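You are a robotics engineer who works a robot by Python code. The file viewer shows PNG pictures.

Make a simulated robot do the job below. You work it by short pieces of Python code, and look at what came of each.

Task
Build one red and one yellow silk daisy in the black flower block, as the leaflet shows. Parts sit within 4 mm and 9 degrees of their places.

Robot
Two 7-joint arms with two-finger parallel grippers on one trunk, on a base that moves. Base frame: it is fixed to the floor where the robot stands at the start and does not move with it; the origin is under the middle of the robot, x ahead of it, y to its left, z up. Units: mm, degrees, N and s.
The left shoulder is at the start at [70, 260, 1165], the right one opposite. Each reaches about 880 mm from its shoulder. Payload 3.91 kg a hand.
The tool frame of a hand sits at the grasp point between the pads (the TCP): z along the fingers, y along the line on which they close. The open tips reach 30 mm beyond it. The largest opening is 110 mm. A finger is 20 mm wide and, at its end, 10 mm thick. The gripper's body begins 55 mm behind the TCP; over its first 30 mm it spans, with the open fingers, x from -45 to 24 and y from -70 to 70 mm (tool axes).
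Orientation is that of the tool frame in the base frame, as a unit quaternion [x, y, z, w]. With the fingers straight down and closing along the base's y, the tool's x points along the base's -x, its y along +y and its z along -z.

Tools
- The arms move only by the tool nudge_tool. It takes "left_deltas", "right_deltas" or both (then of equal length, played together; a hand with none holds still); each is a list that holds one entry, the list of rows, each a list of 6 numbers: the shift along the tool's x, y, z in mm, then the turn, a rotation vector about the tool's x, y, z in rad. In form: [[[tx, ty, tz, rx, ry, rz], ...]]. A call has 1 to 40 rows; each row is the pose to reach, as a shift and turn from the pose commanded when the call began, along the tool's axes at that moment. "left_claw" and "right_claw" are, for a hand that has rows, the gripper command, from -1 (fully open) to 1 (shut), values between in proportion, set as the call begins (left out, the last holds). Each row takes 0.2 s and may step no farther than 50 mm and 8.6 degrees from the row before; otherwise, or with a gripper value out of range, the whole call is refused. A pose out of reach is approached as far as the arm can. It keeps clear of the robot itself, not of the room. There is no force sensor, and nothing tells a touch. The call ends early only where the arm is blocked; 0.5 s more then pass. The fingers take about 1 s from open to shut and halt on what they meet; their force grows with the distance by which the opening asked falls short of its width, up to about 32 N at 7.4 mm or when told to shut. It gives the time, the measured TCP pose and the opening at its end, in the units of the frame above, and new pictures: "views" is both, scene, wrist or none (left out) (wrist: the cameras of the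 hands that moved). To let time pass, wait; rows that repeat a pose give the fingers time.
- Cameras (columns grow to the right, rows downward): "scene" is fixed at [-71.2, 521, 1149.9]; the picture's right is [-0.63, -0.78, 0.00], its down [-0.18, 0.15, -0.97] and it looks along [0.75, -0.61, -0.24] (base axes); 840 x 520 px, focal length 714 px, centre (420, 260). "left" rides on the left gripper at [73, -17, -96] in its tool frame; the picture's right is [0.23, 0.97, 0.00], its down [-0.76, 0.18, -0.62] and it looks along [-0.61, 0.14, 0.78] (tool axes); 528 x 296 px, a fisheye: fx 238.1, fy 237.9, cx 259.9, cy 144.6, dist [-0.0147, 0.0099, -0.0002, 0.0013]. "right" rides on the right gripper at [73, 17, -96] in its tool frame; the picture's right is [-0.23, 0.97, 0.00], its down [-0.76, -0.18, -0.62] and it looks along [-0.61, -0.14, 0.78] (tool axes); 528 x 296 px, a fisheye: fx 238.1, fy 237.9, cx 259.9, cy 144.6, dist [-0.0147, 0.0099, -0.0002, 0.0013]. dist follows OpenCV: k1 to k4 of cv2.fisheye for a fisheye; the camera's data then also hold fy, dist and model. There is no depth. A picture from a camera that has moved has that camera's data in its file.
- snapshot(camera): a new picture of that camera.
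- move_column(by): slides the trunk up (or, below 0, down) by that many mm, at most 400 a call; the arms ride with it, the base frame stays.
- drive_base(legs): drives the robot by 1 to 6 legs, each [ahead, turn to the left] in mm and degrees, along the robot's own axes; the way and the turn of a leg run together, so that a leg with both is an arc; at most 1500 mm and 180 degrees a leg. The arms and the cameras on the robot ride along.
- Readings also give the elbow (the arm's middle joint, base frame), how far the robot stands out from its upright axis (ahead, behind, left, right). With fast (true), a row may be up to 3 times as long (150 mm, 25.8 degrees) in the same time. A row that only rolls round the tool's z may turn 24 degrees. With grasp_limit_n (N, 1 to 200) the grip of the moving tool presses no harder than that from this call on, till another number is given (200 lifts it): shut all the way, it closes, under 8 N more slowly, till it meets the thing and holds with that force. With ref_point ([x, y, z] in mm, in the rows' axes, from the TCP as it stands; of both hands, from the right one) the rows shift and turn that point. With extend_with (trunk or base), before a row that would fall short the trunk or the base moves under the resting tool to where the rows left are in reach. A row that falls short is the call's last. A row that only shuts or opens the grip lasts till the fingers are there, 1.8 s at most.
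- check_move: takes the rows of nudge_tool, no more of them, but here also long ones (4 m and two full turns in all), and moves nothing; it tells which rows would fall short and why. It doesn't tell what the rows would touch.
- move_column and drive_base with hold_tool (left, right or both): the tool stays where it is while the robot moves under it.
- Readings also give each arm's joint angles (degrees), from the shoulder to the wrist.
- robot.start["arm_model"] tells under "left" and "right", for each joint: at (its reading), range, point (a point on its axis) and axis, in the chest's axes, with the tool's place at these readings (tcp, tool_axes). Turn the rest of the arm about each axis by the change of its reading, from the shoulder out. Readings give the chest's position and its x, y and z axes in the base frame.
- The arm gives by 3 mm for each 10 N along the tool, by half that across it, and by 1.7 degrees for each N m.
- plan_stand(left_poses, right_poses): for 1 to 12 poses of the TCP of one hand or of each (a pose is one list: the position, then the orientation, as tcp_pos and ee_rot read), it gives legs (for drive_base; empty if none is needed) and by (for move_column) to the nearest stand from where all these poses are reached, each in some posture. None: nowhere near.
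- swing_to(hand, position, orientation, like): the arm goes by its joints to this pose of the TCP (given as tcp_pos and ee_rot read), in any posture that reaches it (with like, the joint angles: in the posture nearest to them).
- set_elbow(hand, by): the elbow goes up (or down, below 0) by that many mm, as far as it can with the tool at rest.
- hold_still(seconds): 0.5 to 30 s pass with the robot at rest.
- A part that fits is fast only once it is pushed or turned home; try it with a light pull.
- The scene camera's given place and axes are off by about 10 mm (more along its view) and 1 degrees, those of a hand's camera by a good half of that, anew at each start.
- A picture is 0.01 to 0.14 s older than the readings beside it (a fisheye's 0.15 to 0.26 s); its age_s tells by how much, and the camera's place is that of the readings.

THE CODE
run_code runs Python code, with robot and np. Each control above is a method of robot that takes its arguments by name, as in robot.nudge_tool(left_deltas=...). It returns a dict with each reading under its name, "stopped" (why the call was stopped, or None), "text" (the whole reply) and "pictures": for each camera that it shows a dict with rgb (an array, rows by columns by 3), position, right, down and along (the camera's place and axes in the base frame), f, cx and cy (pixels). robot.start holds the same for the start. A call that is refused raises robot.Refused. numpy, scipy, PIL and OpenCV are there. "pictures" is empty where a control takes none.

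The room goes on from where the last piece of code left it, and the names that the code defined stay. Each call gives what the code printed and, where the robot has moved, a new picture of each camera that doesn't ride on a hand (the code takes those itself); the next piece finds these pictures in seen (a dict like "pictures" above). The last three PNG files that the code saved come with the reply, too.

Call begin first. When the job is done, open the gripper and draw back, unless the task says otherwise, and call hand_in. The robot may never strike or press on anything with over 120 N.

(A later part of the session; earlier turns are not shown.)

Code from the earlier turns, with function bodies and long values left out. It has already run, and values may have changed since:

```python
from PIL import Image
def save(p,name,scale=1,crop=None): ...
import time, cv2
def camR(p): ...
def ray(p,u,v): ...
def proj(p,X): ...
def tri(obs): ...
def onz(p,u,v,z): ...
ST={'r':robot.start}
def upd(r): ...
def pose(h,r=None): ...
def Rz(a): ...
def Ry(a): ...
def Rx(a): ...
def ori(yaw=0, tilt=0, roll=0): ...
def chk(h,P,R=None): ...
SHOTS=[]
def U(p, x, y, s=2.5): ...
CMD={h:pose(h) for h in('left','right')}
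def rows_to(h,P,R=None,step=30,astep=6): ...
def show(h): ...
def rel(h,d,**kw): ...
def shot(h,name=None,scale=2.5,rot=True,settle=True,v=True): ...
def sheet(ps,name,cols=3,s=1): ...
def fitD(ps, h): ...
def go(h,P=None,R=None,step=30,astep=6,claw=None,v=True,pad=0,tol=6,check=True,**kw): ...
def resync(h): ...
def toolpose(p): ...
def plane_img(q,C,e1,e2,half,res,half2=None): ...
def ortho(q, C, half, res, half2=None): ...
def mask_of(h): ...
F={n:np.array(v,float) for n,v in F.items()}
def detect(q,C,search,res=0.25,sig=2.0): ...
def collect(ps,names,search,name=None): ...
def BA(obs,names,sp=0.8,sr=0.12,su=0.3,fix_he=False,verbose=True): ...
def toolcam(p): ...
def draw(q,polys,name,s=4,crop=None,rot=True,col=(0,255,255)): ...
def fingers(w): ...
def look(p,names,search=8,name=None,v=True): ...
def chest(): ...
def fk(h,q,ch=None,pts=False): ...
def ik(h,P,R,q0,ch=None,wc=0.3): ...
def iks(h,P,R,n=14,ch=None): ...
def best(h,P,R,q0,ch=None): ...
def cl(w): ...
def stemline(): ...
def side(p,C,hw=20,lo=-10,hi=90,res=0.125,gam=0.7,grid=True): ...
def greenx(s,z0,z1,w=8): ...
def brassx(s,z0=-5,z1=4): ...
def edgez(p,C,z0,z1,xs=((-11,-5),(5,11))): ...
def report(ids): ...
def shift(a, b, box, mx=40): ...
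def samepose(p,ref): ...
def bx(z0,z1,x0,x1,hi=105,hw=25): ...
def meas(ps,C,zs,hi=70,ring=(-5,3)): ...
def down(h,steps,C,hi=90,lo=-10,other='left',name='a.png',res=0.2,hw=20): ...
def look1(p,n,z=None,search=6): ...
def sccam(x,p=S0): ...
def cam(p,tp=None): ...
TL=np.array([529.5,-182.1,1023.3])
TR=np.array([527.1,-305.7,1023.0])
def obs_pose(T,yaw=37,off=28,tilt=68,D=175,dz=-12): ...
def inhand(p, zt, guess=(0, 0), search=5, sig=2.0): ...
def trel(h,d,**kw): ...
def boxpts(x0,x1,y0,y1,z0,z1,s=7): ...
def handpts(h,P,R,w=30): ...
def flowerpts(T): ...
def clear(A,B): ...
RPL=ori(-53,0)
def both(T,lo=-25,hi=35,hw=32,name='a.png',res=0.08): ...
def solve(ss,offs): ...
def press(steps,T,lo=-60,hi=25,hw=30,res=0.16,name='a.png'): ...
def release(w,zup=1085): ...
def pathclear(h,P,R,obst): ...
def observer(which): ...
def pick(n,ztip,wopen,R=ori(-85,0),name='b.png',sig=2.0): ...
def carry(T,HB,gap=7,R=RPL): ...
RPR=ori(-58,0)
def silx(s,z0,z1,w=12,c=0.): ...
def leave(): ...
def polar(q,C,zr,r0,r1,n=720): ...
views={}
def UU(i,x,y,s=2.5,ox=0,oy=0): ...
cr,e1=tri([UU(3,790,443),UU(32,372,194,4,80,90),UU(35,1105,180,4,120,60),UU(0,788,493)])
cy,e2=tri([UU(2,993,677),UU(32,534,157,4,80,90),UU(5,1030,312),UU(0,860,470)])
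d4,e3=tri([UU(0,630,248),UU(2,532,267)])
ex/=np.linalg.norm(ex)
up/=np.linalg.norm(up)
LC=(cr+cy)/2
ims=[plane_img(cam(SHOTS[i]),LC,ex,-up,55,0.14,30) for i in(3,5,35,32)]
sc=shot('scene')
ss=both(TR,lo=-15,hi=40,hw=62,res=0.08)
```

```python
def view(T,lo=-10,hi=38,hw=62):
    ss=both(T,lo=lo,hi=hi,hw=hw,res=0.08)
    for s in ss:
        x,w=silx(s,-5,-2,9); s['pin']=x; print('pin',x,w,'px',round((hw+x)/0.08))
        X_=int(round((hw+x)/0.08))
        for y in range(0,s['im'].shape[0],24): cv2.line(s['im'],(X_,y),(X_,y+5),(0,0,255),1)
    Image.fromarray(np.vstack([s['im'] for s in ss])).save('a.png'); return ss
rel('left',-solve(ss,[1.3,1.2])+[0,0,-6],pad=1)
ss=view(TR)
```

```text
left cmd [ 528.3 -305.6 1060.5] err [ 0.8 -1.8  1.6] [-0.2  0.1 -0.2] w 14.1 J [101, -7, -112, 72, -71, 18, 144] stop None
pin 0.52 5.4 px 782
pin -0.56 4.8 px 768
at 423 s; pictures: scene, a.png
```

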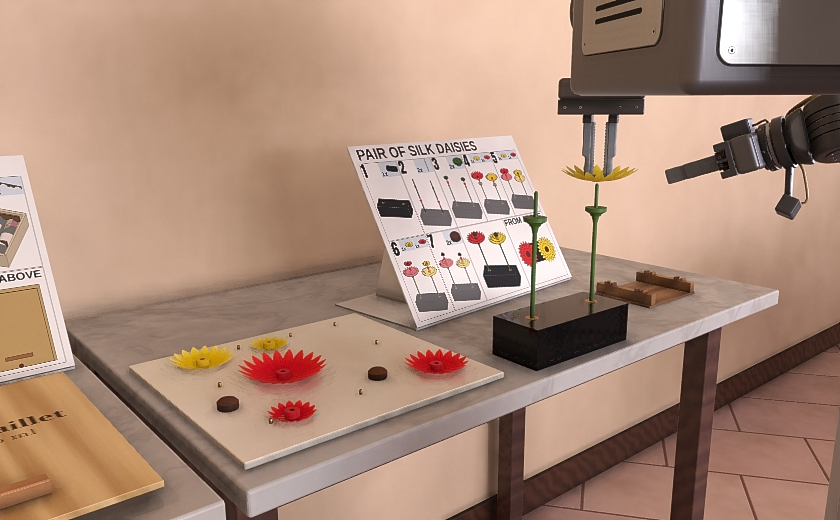

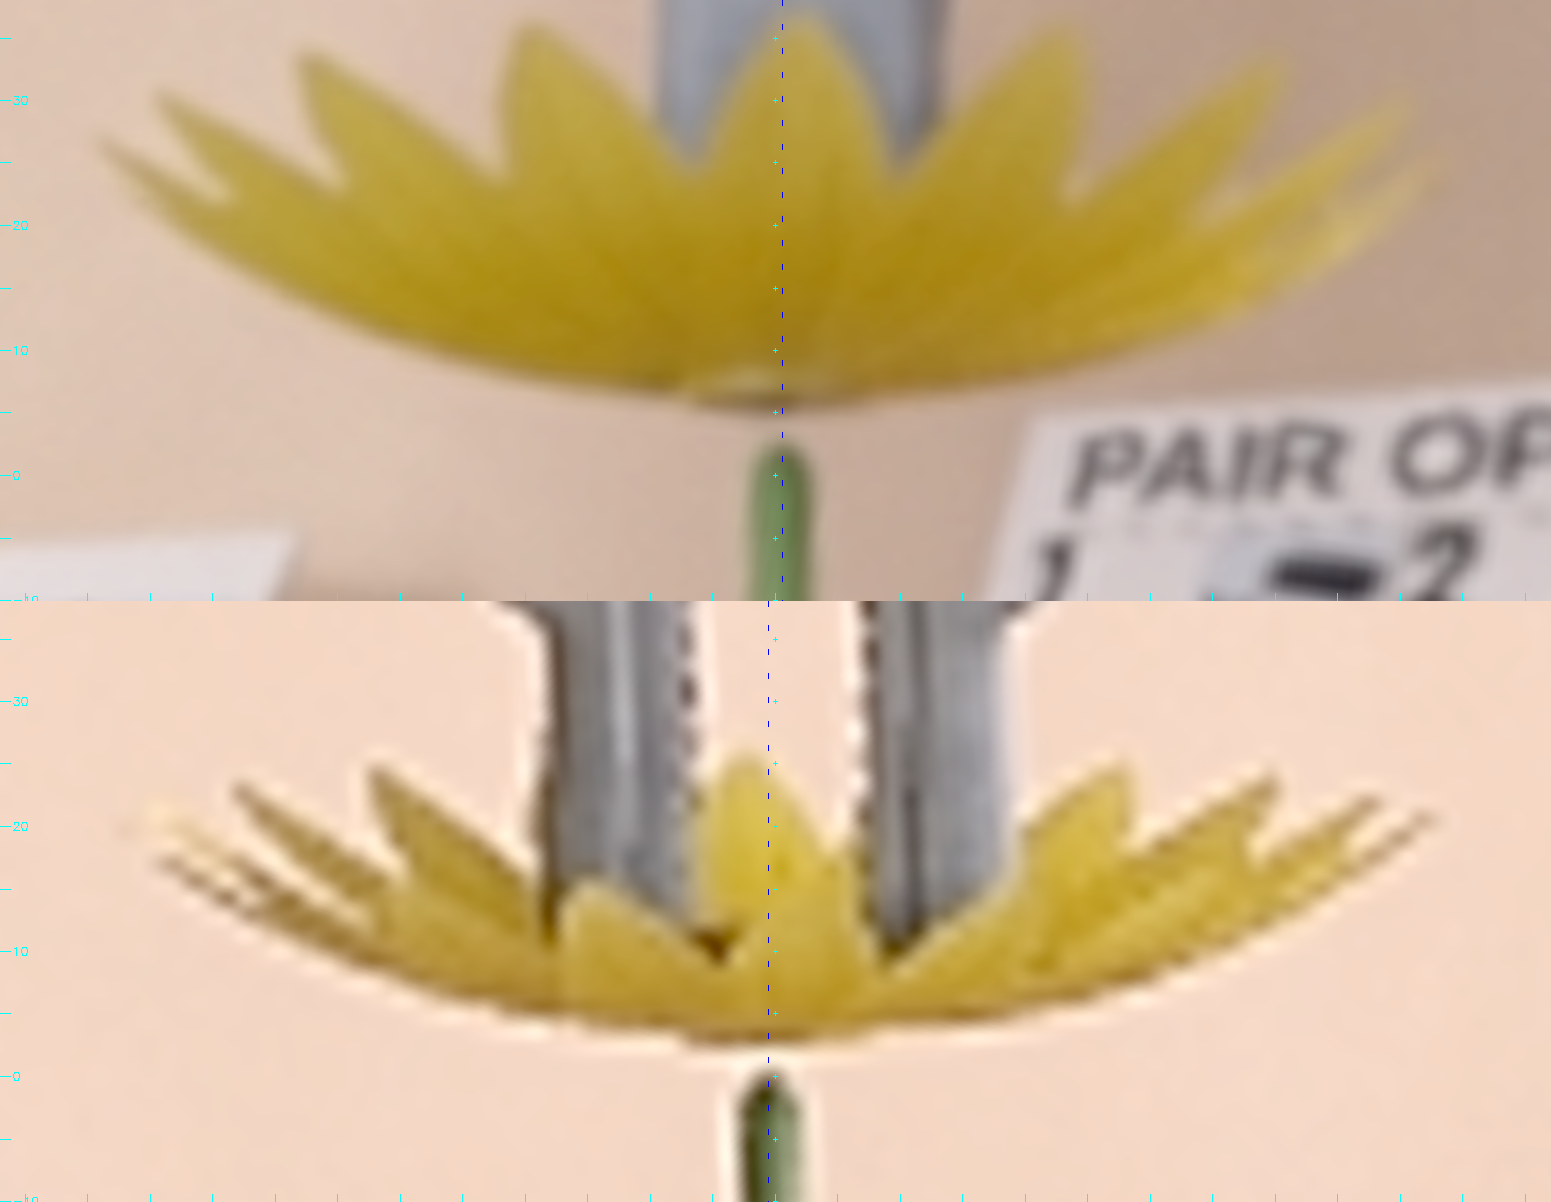

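```python
rel('left',-solve(ss,[-0.5,0.5]),pad=1)
ps=press([6,7,18],TR,lo=-50,hi=25,hw=58,res=0.22)
```

```text
left cmd [ 529.  -305.7 1060.5] err [-0.3 -1.5  1.6] [-0.   0.2 -0.2] w 14.1 J [101, -7, -112, 72, -71, 18, 144] stop None
left cmd [ 529.  -305.7 1054.5] err [-1.  -1.3 -0.1] [-0.   0.2 -0.2] w 14.1 J [101, -7, -112, 72, -71, 17, 144] stop None
left cmd [ 529.  -305.7 1047.5] err [ 0.1 -1.  -1.2] [-0.   0.2 -0.2] w 14.1 J [100, -7, -112, 71, -70, 17, 143] stop None
left cmd [ 529.  -305.7 1029.5] err [-1.  -2.1  1.1] [-0.   0.2 -0.2] w 14.1 J [98, -8, -114, 71, -68, 16, 144] stop None
at 429 s; pictures: scene, a.png
```

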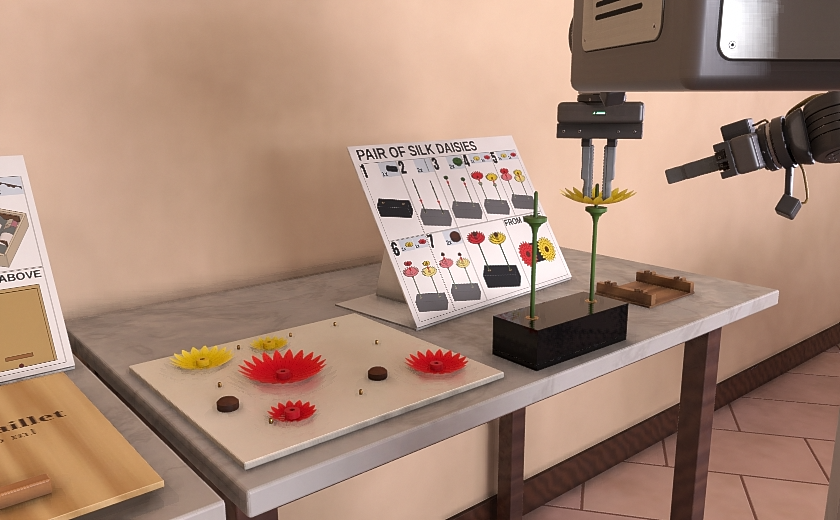

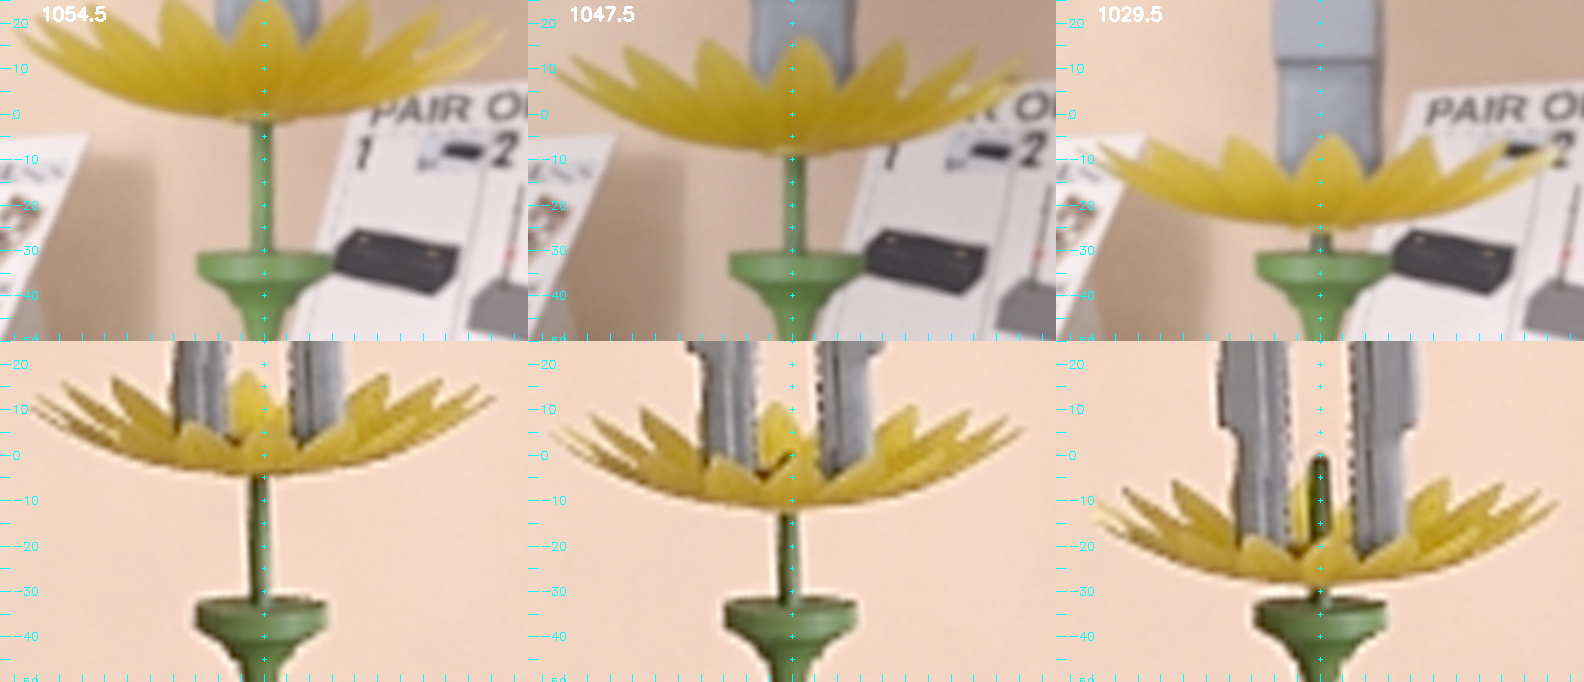

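```python
ps=press([4.5,2,2.5,-4.5],TR,lo=-50,hi=10,hw=35,res=0.18,name='b.png')
release(22)
ss=both(TR,lo=-55,hi=10,hw=62,res=0.16)
for s in ss: print(silx(s,-5,-2,9))
```

```text
left cmd [ 529.  -305.7 1025. ] err [ 1.2 -2.   0.1] [-0.   0.2 -0.2] w 14.1 J [98, -8, -115, 70, -68, 16, 143] stop None
left cmd [ 529.  -305.7 1023. ] err [-0.6 -2.5  1.4] [-0.2  0.1 -0.2] w 14.1 J [98, -8, -114, 70, -68, 16, 143] stop None
left cmd [ 529.  -305.7 1020.5] err [-0.  -0.7  2.8] [-0.3  0.  -0.2] w 14.1 J [98, -8, -114, 70, -68, 16, 144] stop None
left cmd [ 529.  -305.7 1025. ] err [-0.2 -0.6 -0.1] [-0.   0.2 -0.2] w 14.0 J [98, -8, -114, 71, -68, 16, 143] stop None
left cmd [ 529.  -305.7 1025. ] err [-0.3 -0.7 -0.4] [-0.2  0.1 -0.2] w 22.2 J [98, -8, -114, 70, -68, 16, 143] stop None
left cmd [ 529.  -305.7 1085. ] err [ 2.  -2.6  0.8] [-0.2  0.1 -0.2] w 22.1 J [103, -7, -110, 72, -73, 19, 143] stop None
(-4.56, 4.8)
(0.08, 4.2)
at 438 s; pictures: scene, b.png, a.png
```

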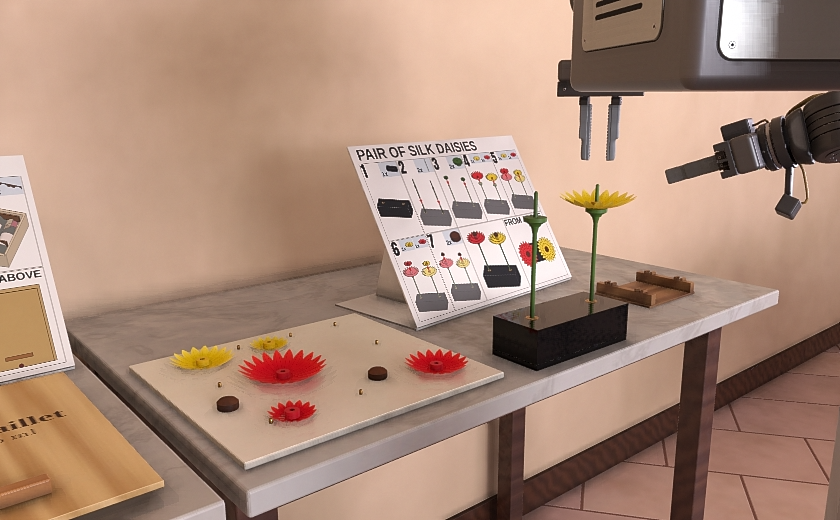

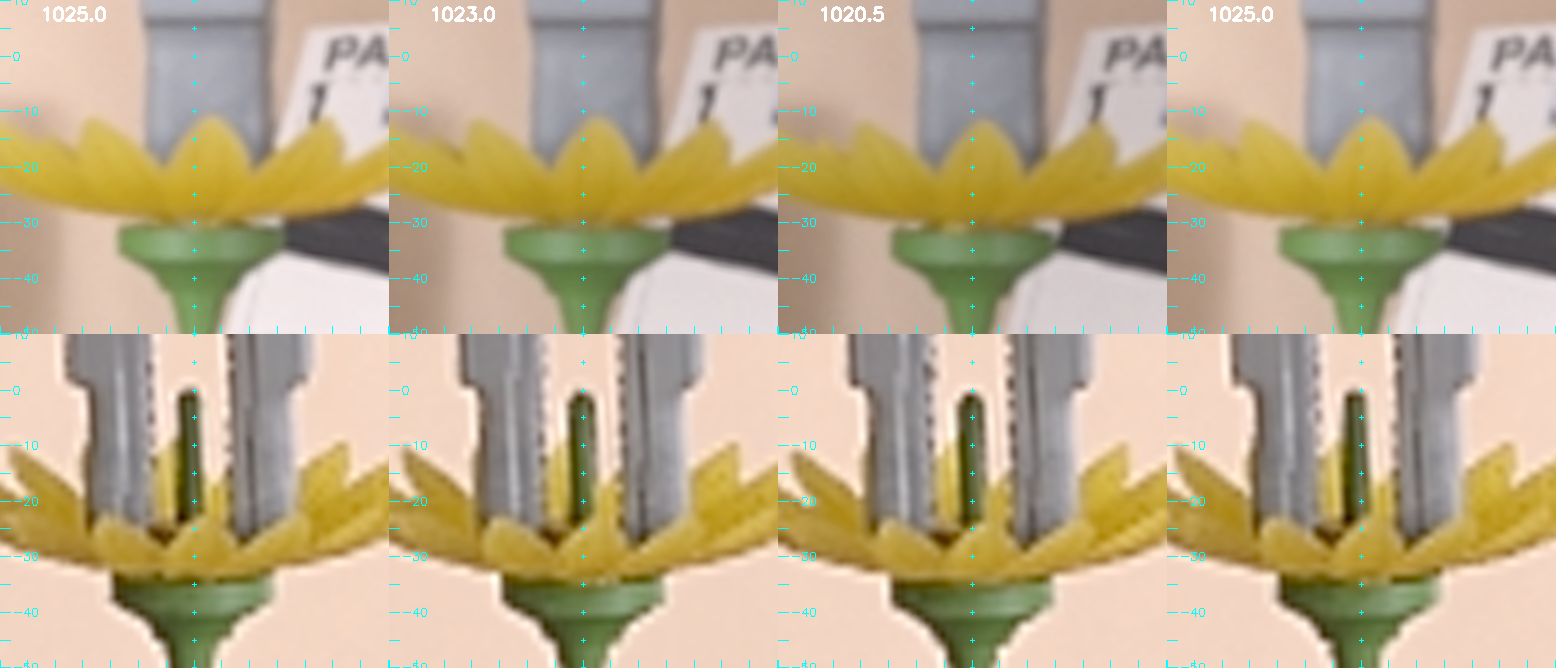

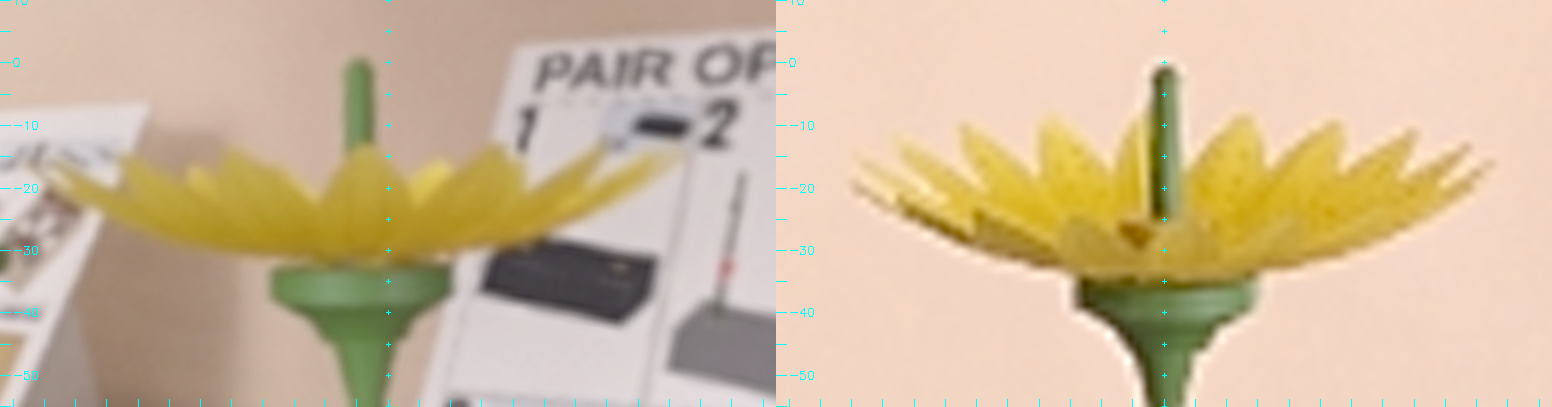

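```python
leave()
observer('L')
def pick(n,ztip,wopen,R=ori(-85,0),name='b.png',sig=2.0):
    C=F[n]; zt=ztip+30-C[2]
    go('left',[C[0],C[1],930],R,claw=cl(wopen),v=False)
    go('left',C+[0,0,45],R,step=20,v=False)
    p=shot('left',v=False); ez=toolpose(p)[0][2]-CMD['left'][0][2]
    X,i0=inhand(p,45,sig=sig,search=6); print('hover',X,round(ez,1))
    assert np.abs(X[:2]).max()<5.5
    trel('left',[X[0],X[1],11],step=6,v=False)
    p=shot('left',v=False); X,i1=inhand(p,34,sig=sig,search=3); print('low',X,round(toolpose(p)[0][2]-CMD['left'][0][2],1))
    assert np.abs(X[:2]).max()<2.5
    trel('left',[X[0]*0.6,X[1]*0.6,34-zt],step=3)
    p=shot('left',v=False); X,i2=inhand(p,zt,sig=sig,search=3); print('down',X,round(toolpose(p)[0][2]-CMD['left'][0][2],1))
    if np.abs(X[:2]).max()>0.8:
        trel('left',[X[0],X[1],0],pad=1,v=False)
    go('left',claw=1,pad=5)
    p=shot('left',v=False); X,i3=inhand(p,zt,sig=sig,search=3); print('shut',X)
    rel('left',[0,0,40],step=6)
    p=shot('left',v=False); X2,i4=inhand(p,zt,sig=sig,search=3)
    Image.fromarray(np.hstack([cv2.resize(i,(300,300)) for i in(i0,i1,i2,i3,i4)])).save(name)
    assert ST['r']['left_grip_width']>11
    return X
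X=pick('rL',813,23,R=ori(-55,0))
rel('left',[0,0,60],step=20)
carry(TL,np.array([X[0],0,35]),R=RPL,gap=7)
ss=view(TL)
```

```text
right cmd [ 417.8 -223.1 1038.6] err [-2.  -0.2 -0.2] [ 0.  -0.1  0. ] w 0.0 J [76, 37, -115, 116, 1, 6, 62] stop None
hover [ 1.5  2.1 45. ] -0.4
low [ 0.5 -0.5 34. ] -1.2
left cmd [663. 119. 843.] err [ 0.2 -2.5  1. ] [-0.2  0.1 -0.3] w 23.0 J [80, 52, -121, 97, -51, -11, 109] stop None
down [ 0.7         0.4        24.91102182] -0.7
left cmd [663. 119. 843.] err [ 0.4 -2.4  0.6] [-0.2  0.2  0.2] w 14.6 J [79, 52, -121, 97, -52, -11, 110] stop None
shut [-0.1        -1.1        24.91102182]
left cmd [663. 119. 883.] err [-0.7 -0.6  0.4] [-0.2  0.2  0.2] w 14.6 J [84, 55, -119, 102, -57, -10, 112] stop None
left cmd [663. 119. 943.] err [-2.  -2.8 -0.6] [-0.2  0.2  0.2] w 14.6 J [92, 58, -118, 109, -64, -7, 116] stop None
left cmd [ 529.4 -182.  1065.3] err [-1.5 -2.4  0.6] [-0.2 -0.3 -0.1] w 14.6 J [104, 11, -110, 105, -70, 9, 161] stop None
pin -0.44 4.9 px 770
pin -0.44 4.9 px 770
at 467 s; pictures: scene, b.png, a.png
```

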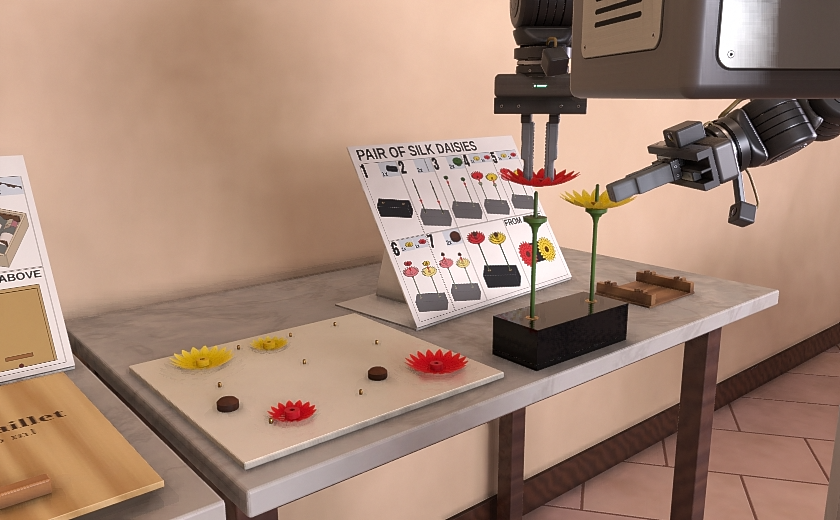

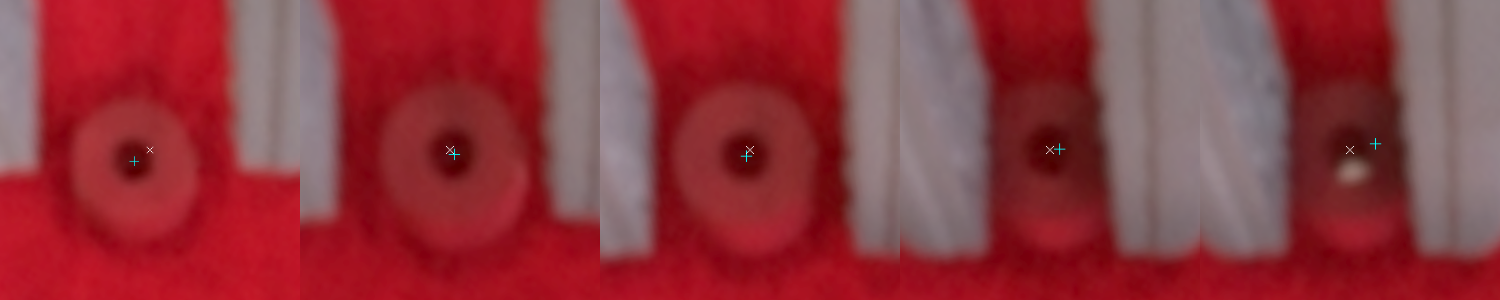

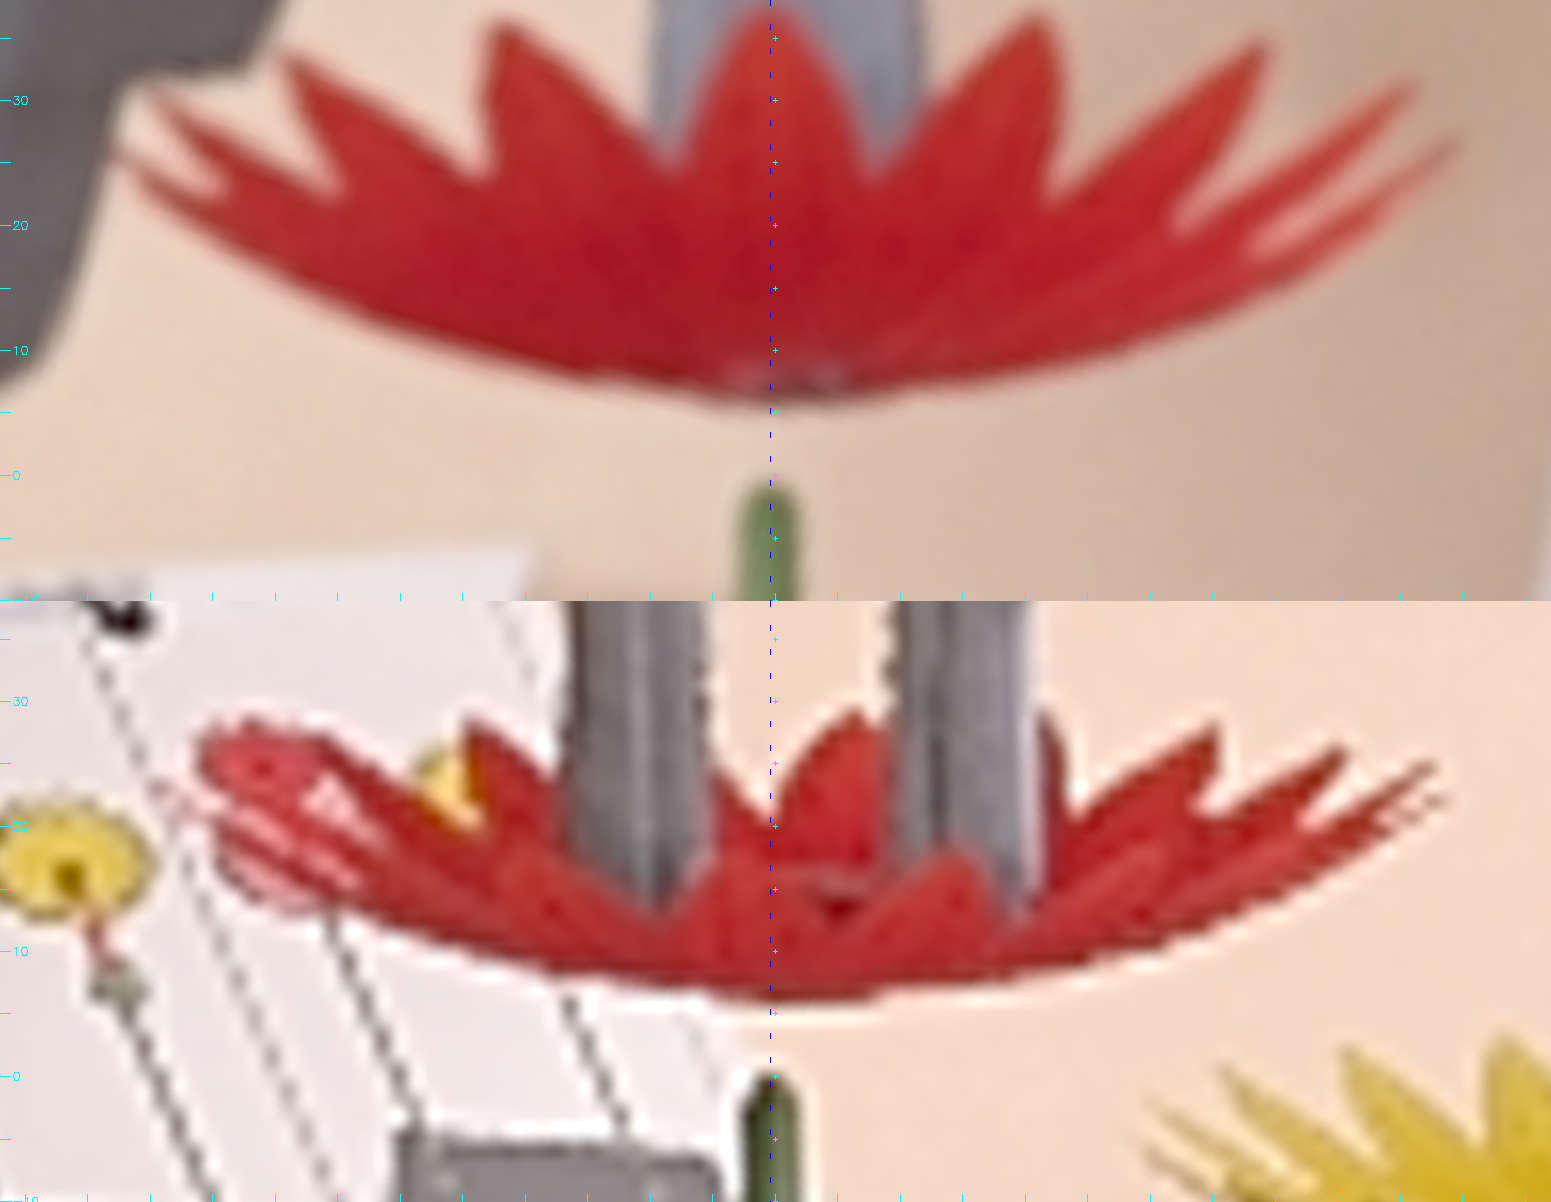

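```python
rel('left',-solve(ss,[1.6,2.4])+[0,0,-3],pad=1)
ss=view(TL)
```

```text
left cmd [ 530.3 -179.4 1062.3] err [-0.6 -2.6 -2.5] [-0.1 -0.2 -0.1] w 14.6 J [104, 11, -111, 105, -70, 8, 161] stop None
pin -0.32 5.0 px 771
pin -0.44 4.9 px 770
at 468 s; pictures: scene, a.png
```

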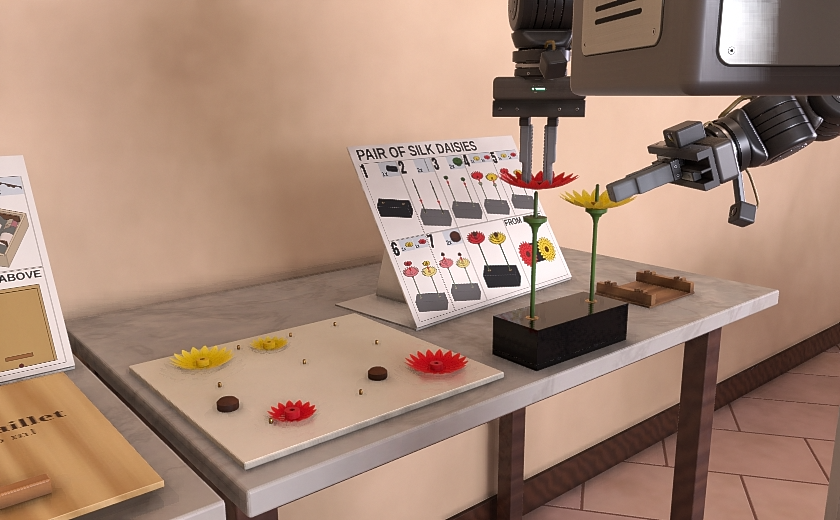

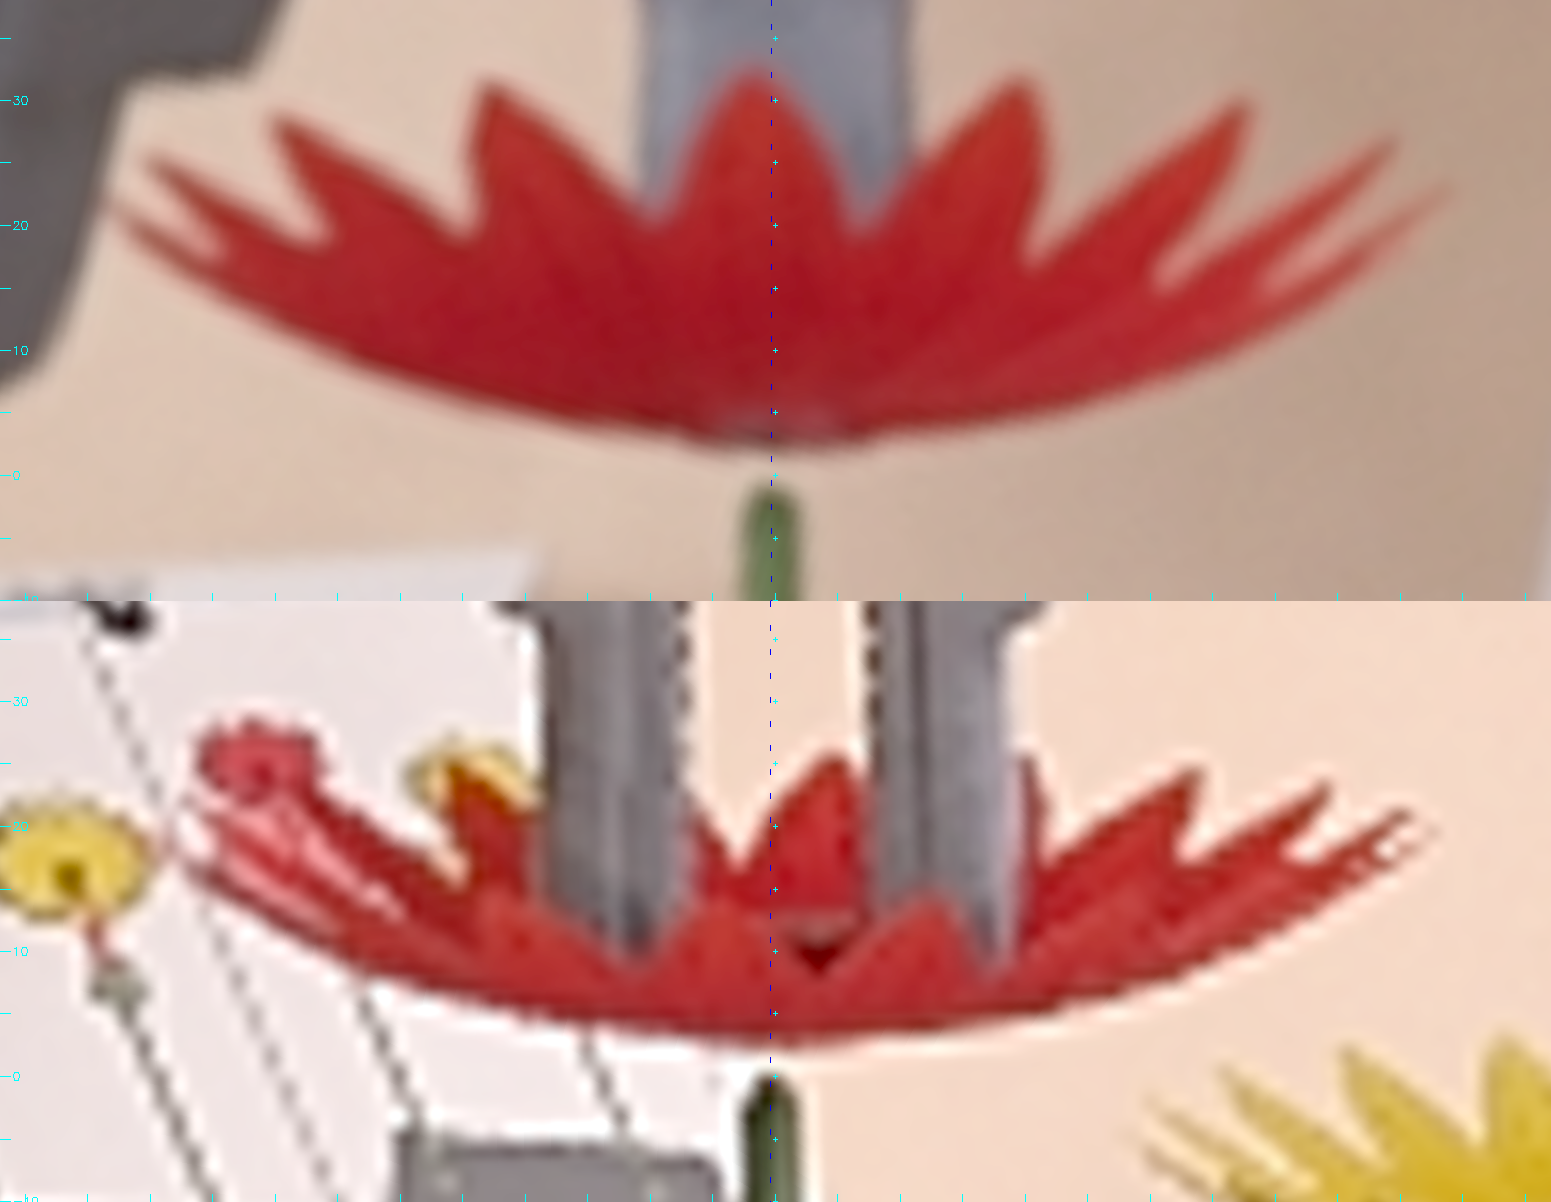

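```python
rel('left',-solve(ss,[0.45,0.4]),pad=1)
ps=press([6,7,18],TL,lo=-50,hi=25,hw=58,res=0.22)
```

```text
left cmd [ 530.3 -178.8 1062.3] err [-0.6 -1.9 -2.1] [-0.2 -0.3 -0.1] w 14.6 J [104, 12, -111, 105, -70, 8, 161] stop None
left cmd [ 530.3 -178.8 1056.3] err [-2.  -3.1  0.2] [-0.2 -0.3 -0.1] w 14.5 J [103, 11, -111, 104, -69, 8, 161] stop None
left cmd [ 530.3 -178.8 1049.3] err [-0.2  0.6  0.9] [-0.2 -0.3 -0.1] w 14.5 J [102, 12, -111, 105, -69, 7, 161] stop None
left cmd [ 530.3 -178.8 1031.3] err [ 1.2 -2.4 -0.9] [-0.2 -0.3 -0.1] w 14.5 J [100, 11, -112, 103, -68, 5, 160] stop None
at 475 s; pictures: scene, a.png
```

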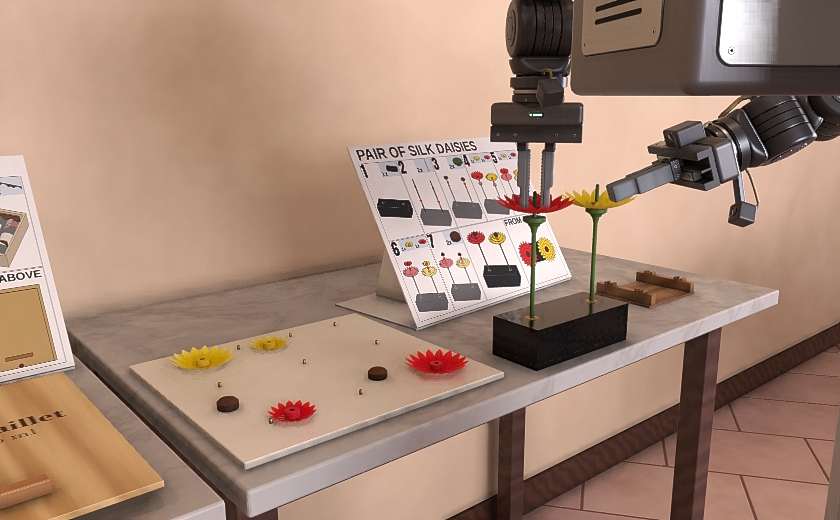

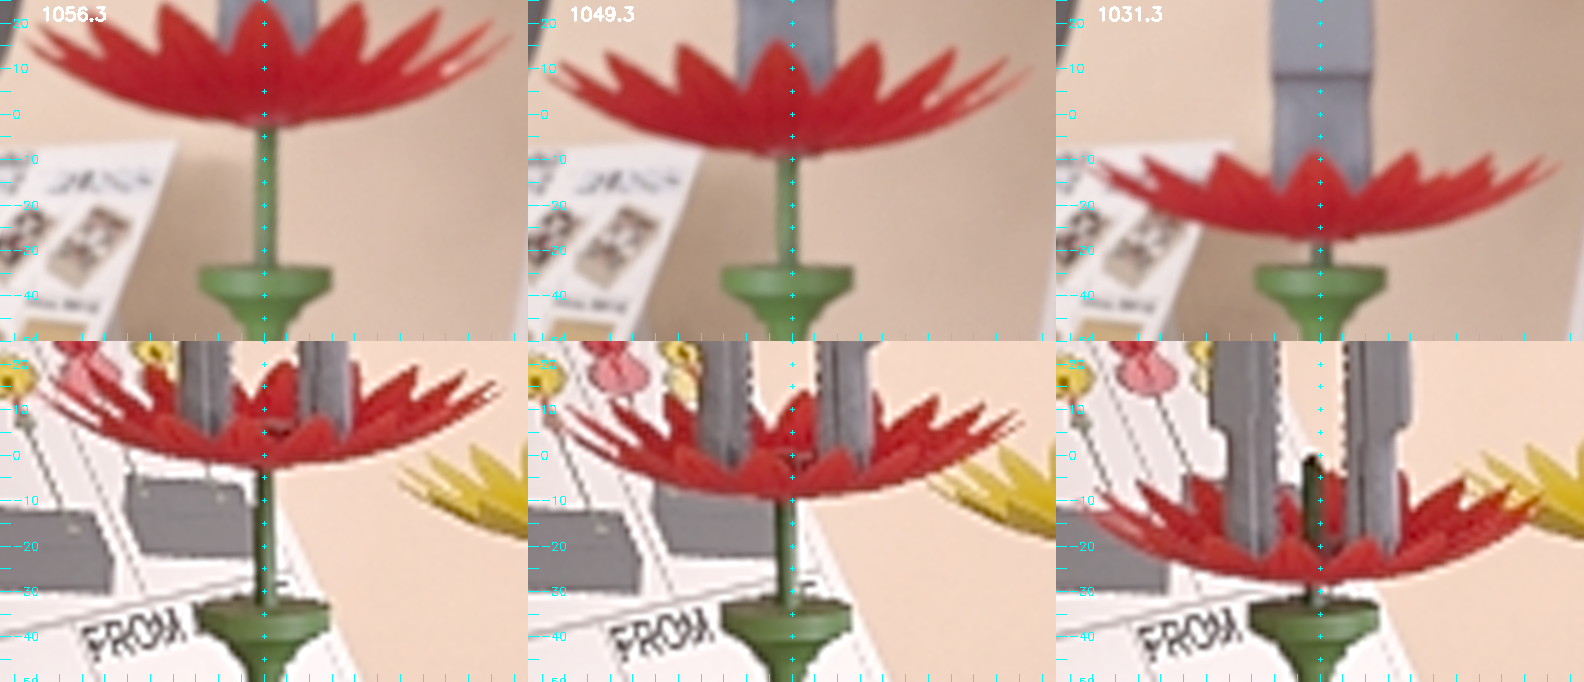

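```python
rel('left',solve(ss,[0,1.5]),pad=1)
ps=press([5,2,2.5,-4.7],TL,lo=-50,hi=10,hw=35,res=0.18,name='b.png')
go('left',claw=cl(22),pad=5)
s1=both(TL,lo=-55,hi=10,hw=45,res=0.16)
go('left',np.r_[CMD['left'][0][:2],1085],step=10)
ss=both(TL,lo=-55,hi=10,hw=45,res=0.16)
Image.fromarray(np.vstack([np.hstack([s['im'] for s in s1]),np.hstack([s['im'] for s in ss])])).save('a.png')
for s in ss: print(silx(s,-5,-2,9))
```

```text
left cmd [ 529.1 -179.7 1031.3] err [ 0.2 -2.2 -0.5] [-0.2 -0.3 -0.1] w 14.5 J [100, 11, -112, 103, -68, 5, 160] stop None
left cmd [ 529.1 -179.7 1026.3] err [-0.4 -1.8  0.2] [-0.2 -0.3 -0.1] w 14.5 J [100, 11, -112, 103, -68, 5, 160] stop None
left cmd [ 529.1 -179.7 1024.3] err [-0.1 -1.3  0.5] [-0.2 -0.3 -0.1] w 14.5 J [100, 11, -112, 103, -68, 5, 160] stop None
left cmd [ 529.1 -179.7 1021.8] err [-1.  -1.7  2.7] [-0.3 -0.4 -0.1] w 14.5 J [100, 11, -112, 103, -68, 4, 160] stop None
left cmd [ 529.1 -179.7 1026.5] err [-0.7 -1.   0.4] [-0.2 -0.3 -0.1] w 14.5 J [100, 11, -112, 103, -68, 4, 160] stop None
left cmd [ 529.1 -179.7 1026.5] err [-0.7 -1.1  0.3] [-0.2 -0.3 -0.1] w 21.5 J [100, 11, -112, 103, -68, 5, 160] stop None
left cmd [ 529.1 -179.7 1085. ] err [ 0.2 -1.   3. ] [-0.2 -0.3 -0.1] w 21.5 J [106, 12, -109, 106, -71, 11, 162] stop None
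(-0.68, 4.8)
(-0.52, 4.8)
at 485 s; pictures: scene, b.png, a.png
```

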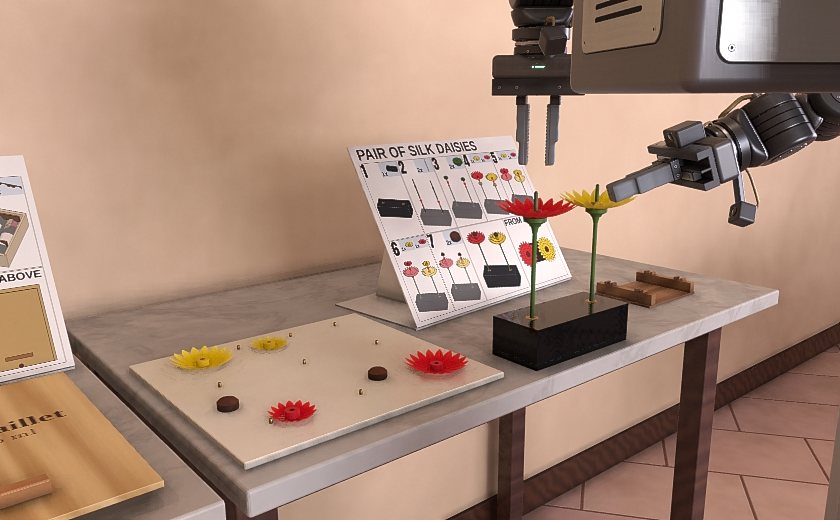

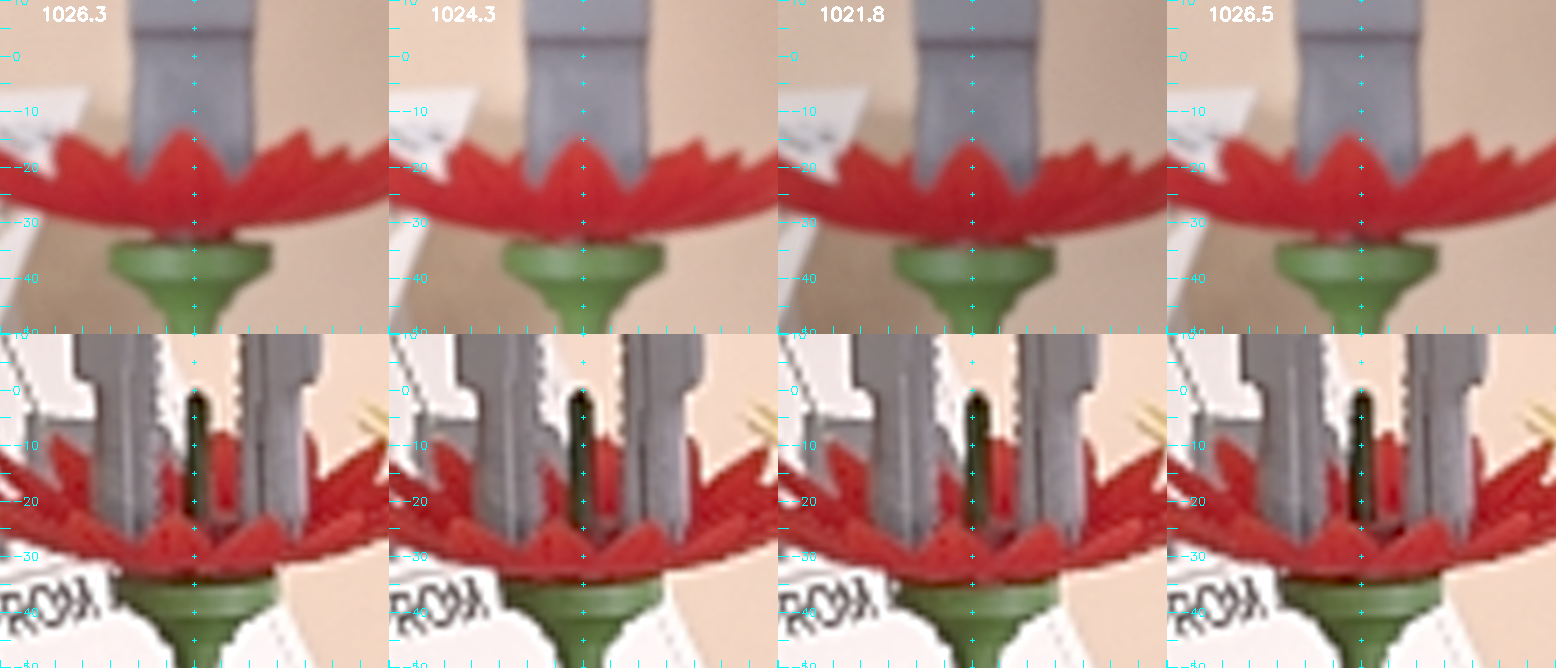

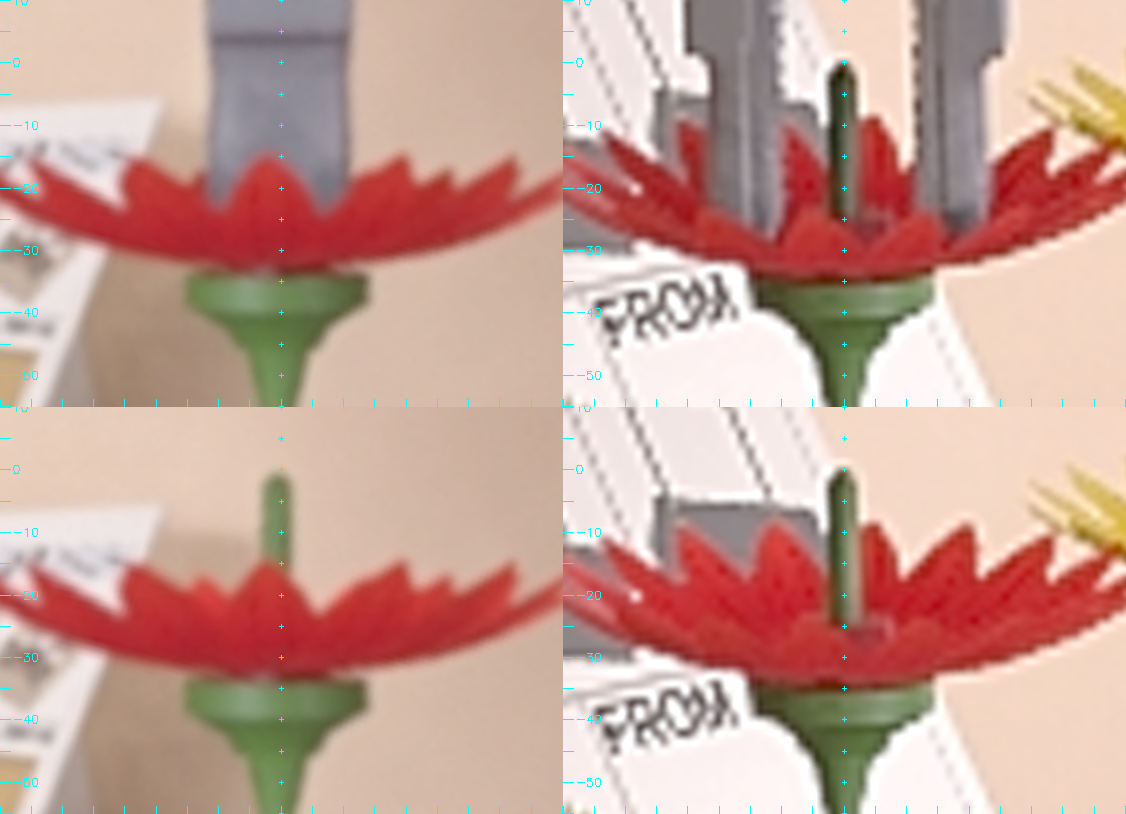

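```python
leave()
R=ori(-94.5,0)
OB=np.vstack([flowerpts(TL),flowerpts(TR)])
print([clear(handpts('left',np.r_[F['rM'][:2],z],R),OB) for z in(843,880,930,950)],pathclear('left',np.r_[F['rM'][:2],930],R,OB))
assert pathclear('left',np.r_[F['rM'][:2],930],R,OB)>25
X=pick('rM',813,23,R=R)
rel('left',[30,50,50],step=20)
carry(TL,np.array([0,0,35]),R=RPL,gap=6)
ss=view(TL,hw=50)
```

```text
[37, 37, 37, 40] 37
hover [ 1. -1. 45.] -3.1
low [ 0.4 -0.6 34. ] -1.9
left cmd [561.9 -41.2 843. ] err [ 0.2 -1.8  0. ] [-0.1 -0.2  0.2] w 22.6 J [82, 27, -124, 104, -54, -16, 101] stop None
down [ 0.7        -0.2        25.24908434] -0.9
left cmd [561.9 -41.2 843. ] err [-0.3 -1.8  1.1] [ 0.2 -0.   0.2] w 14.5 J [82, 27, -124, 104, -54, -15, 101] stop None
shut [ 0.4        -1.3        25.24908434]
left cmd [561.9 -41.2 883. ] err [ 0.5 -2.   0.4] [0.2 0.2 0.4] w 14.5 J [86, 29, -122, 109, -58, -13, 105] stop None
left cmd [591.9   8.8 933. ] err [ 0.2 -0.3 -0.2] [0.2 0.2 0.2] w 14.6 J [93, 39, -122, 115, -62, -10, 101] stop None
left cmd [ 529.5 -182.1 1064.3] err [ 0.9 -1.  -0.3] [-0.5 -0.   0. ] w 14.5 J [105, 12, -110, 105, -69, 10, 161] stop None
pin -0.72 4.8 px 616
pin -0.44 4.9 px 620
at 508 s; pictures: scene, b.png, a.png
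```

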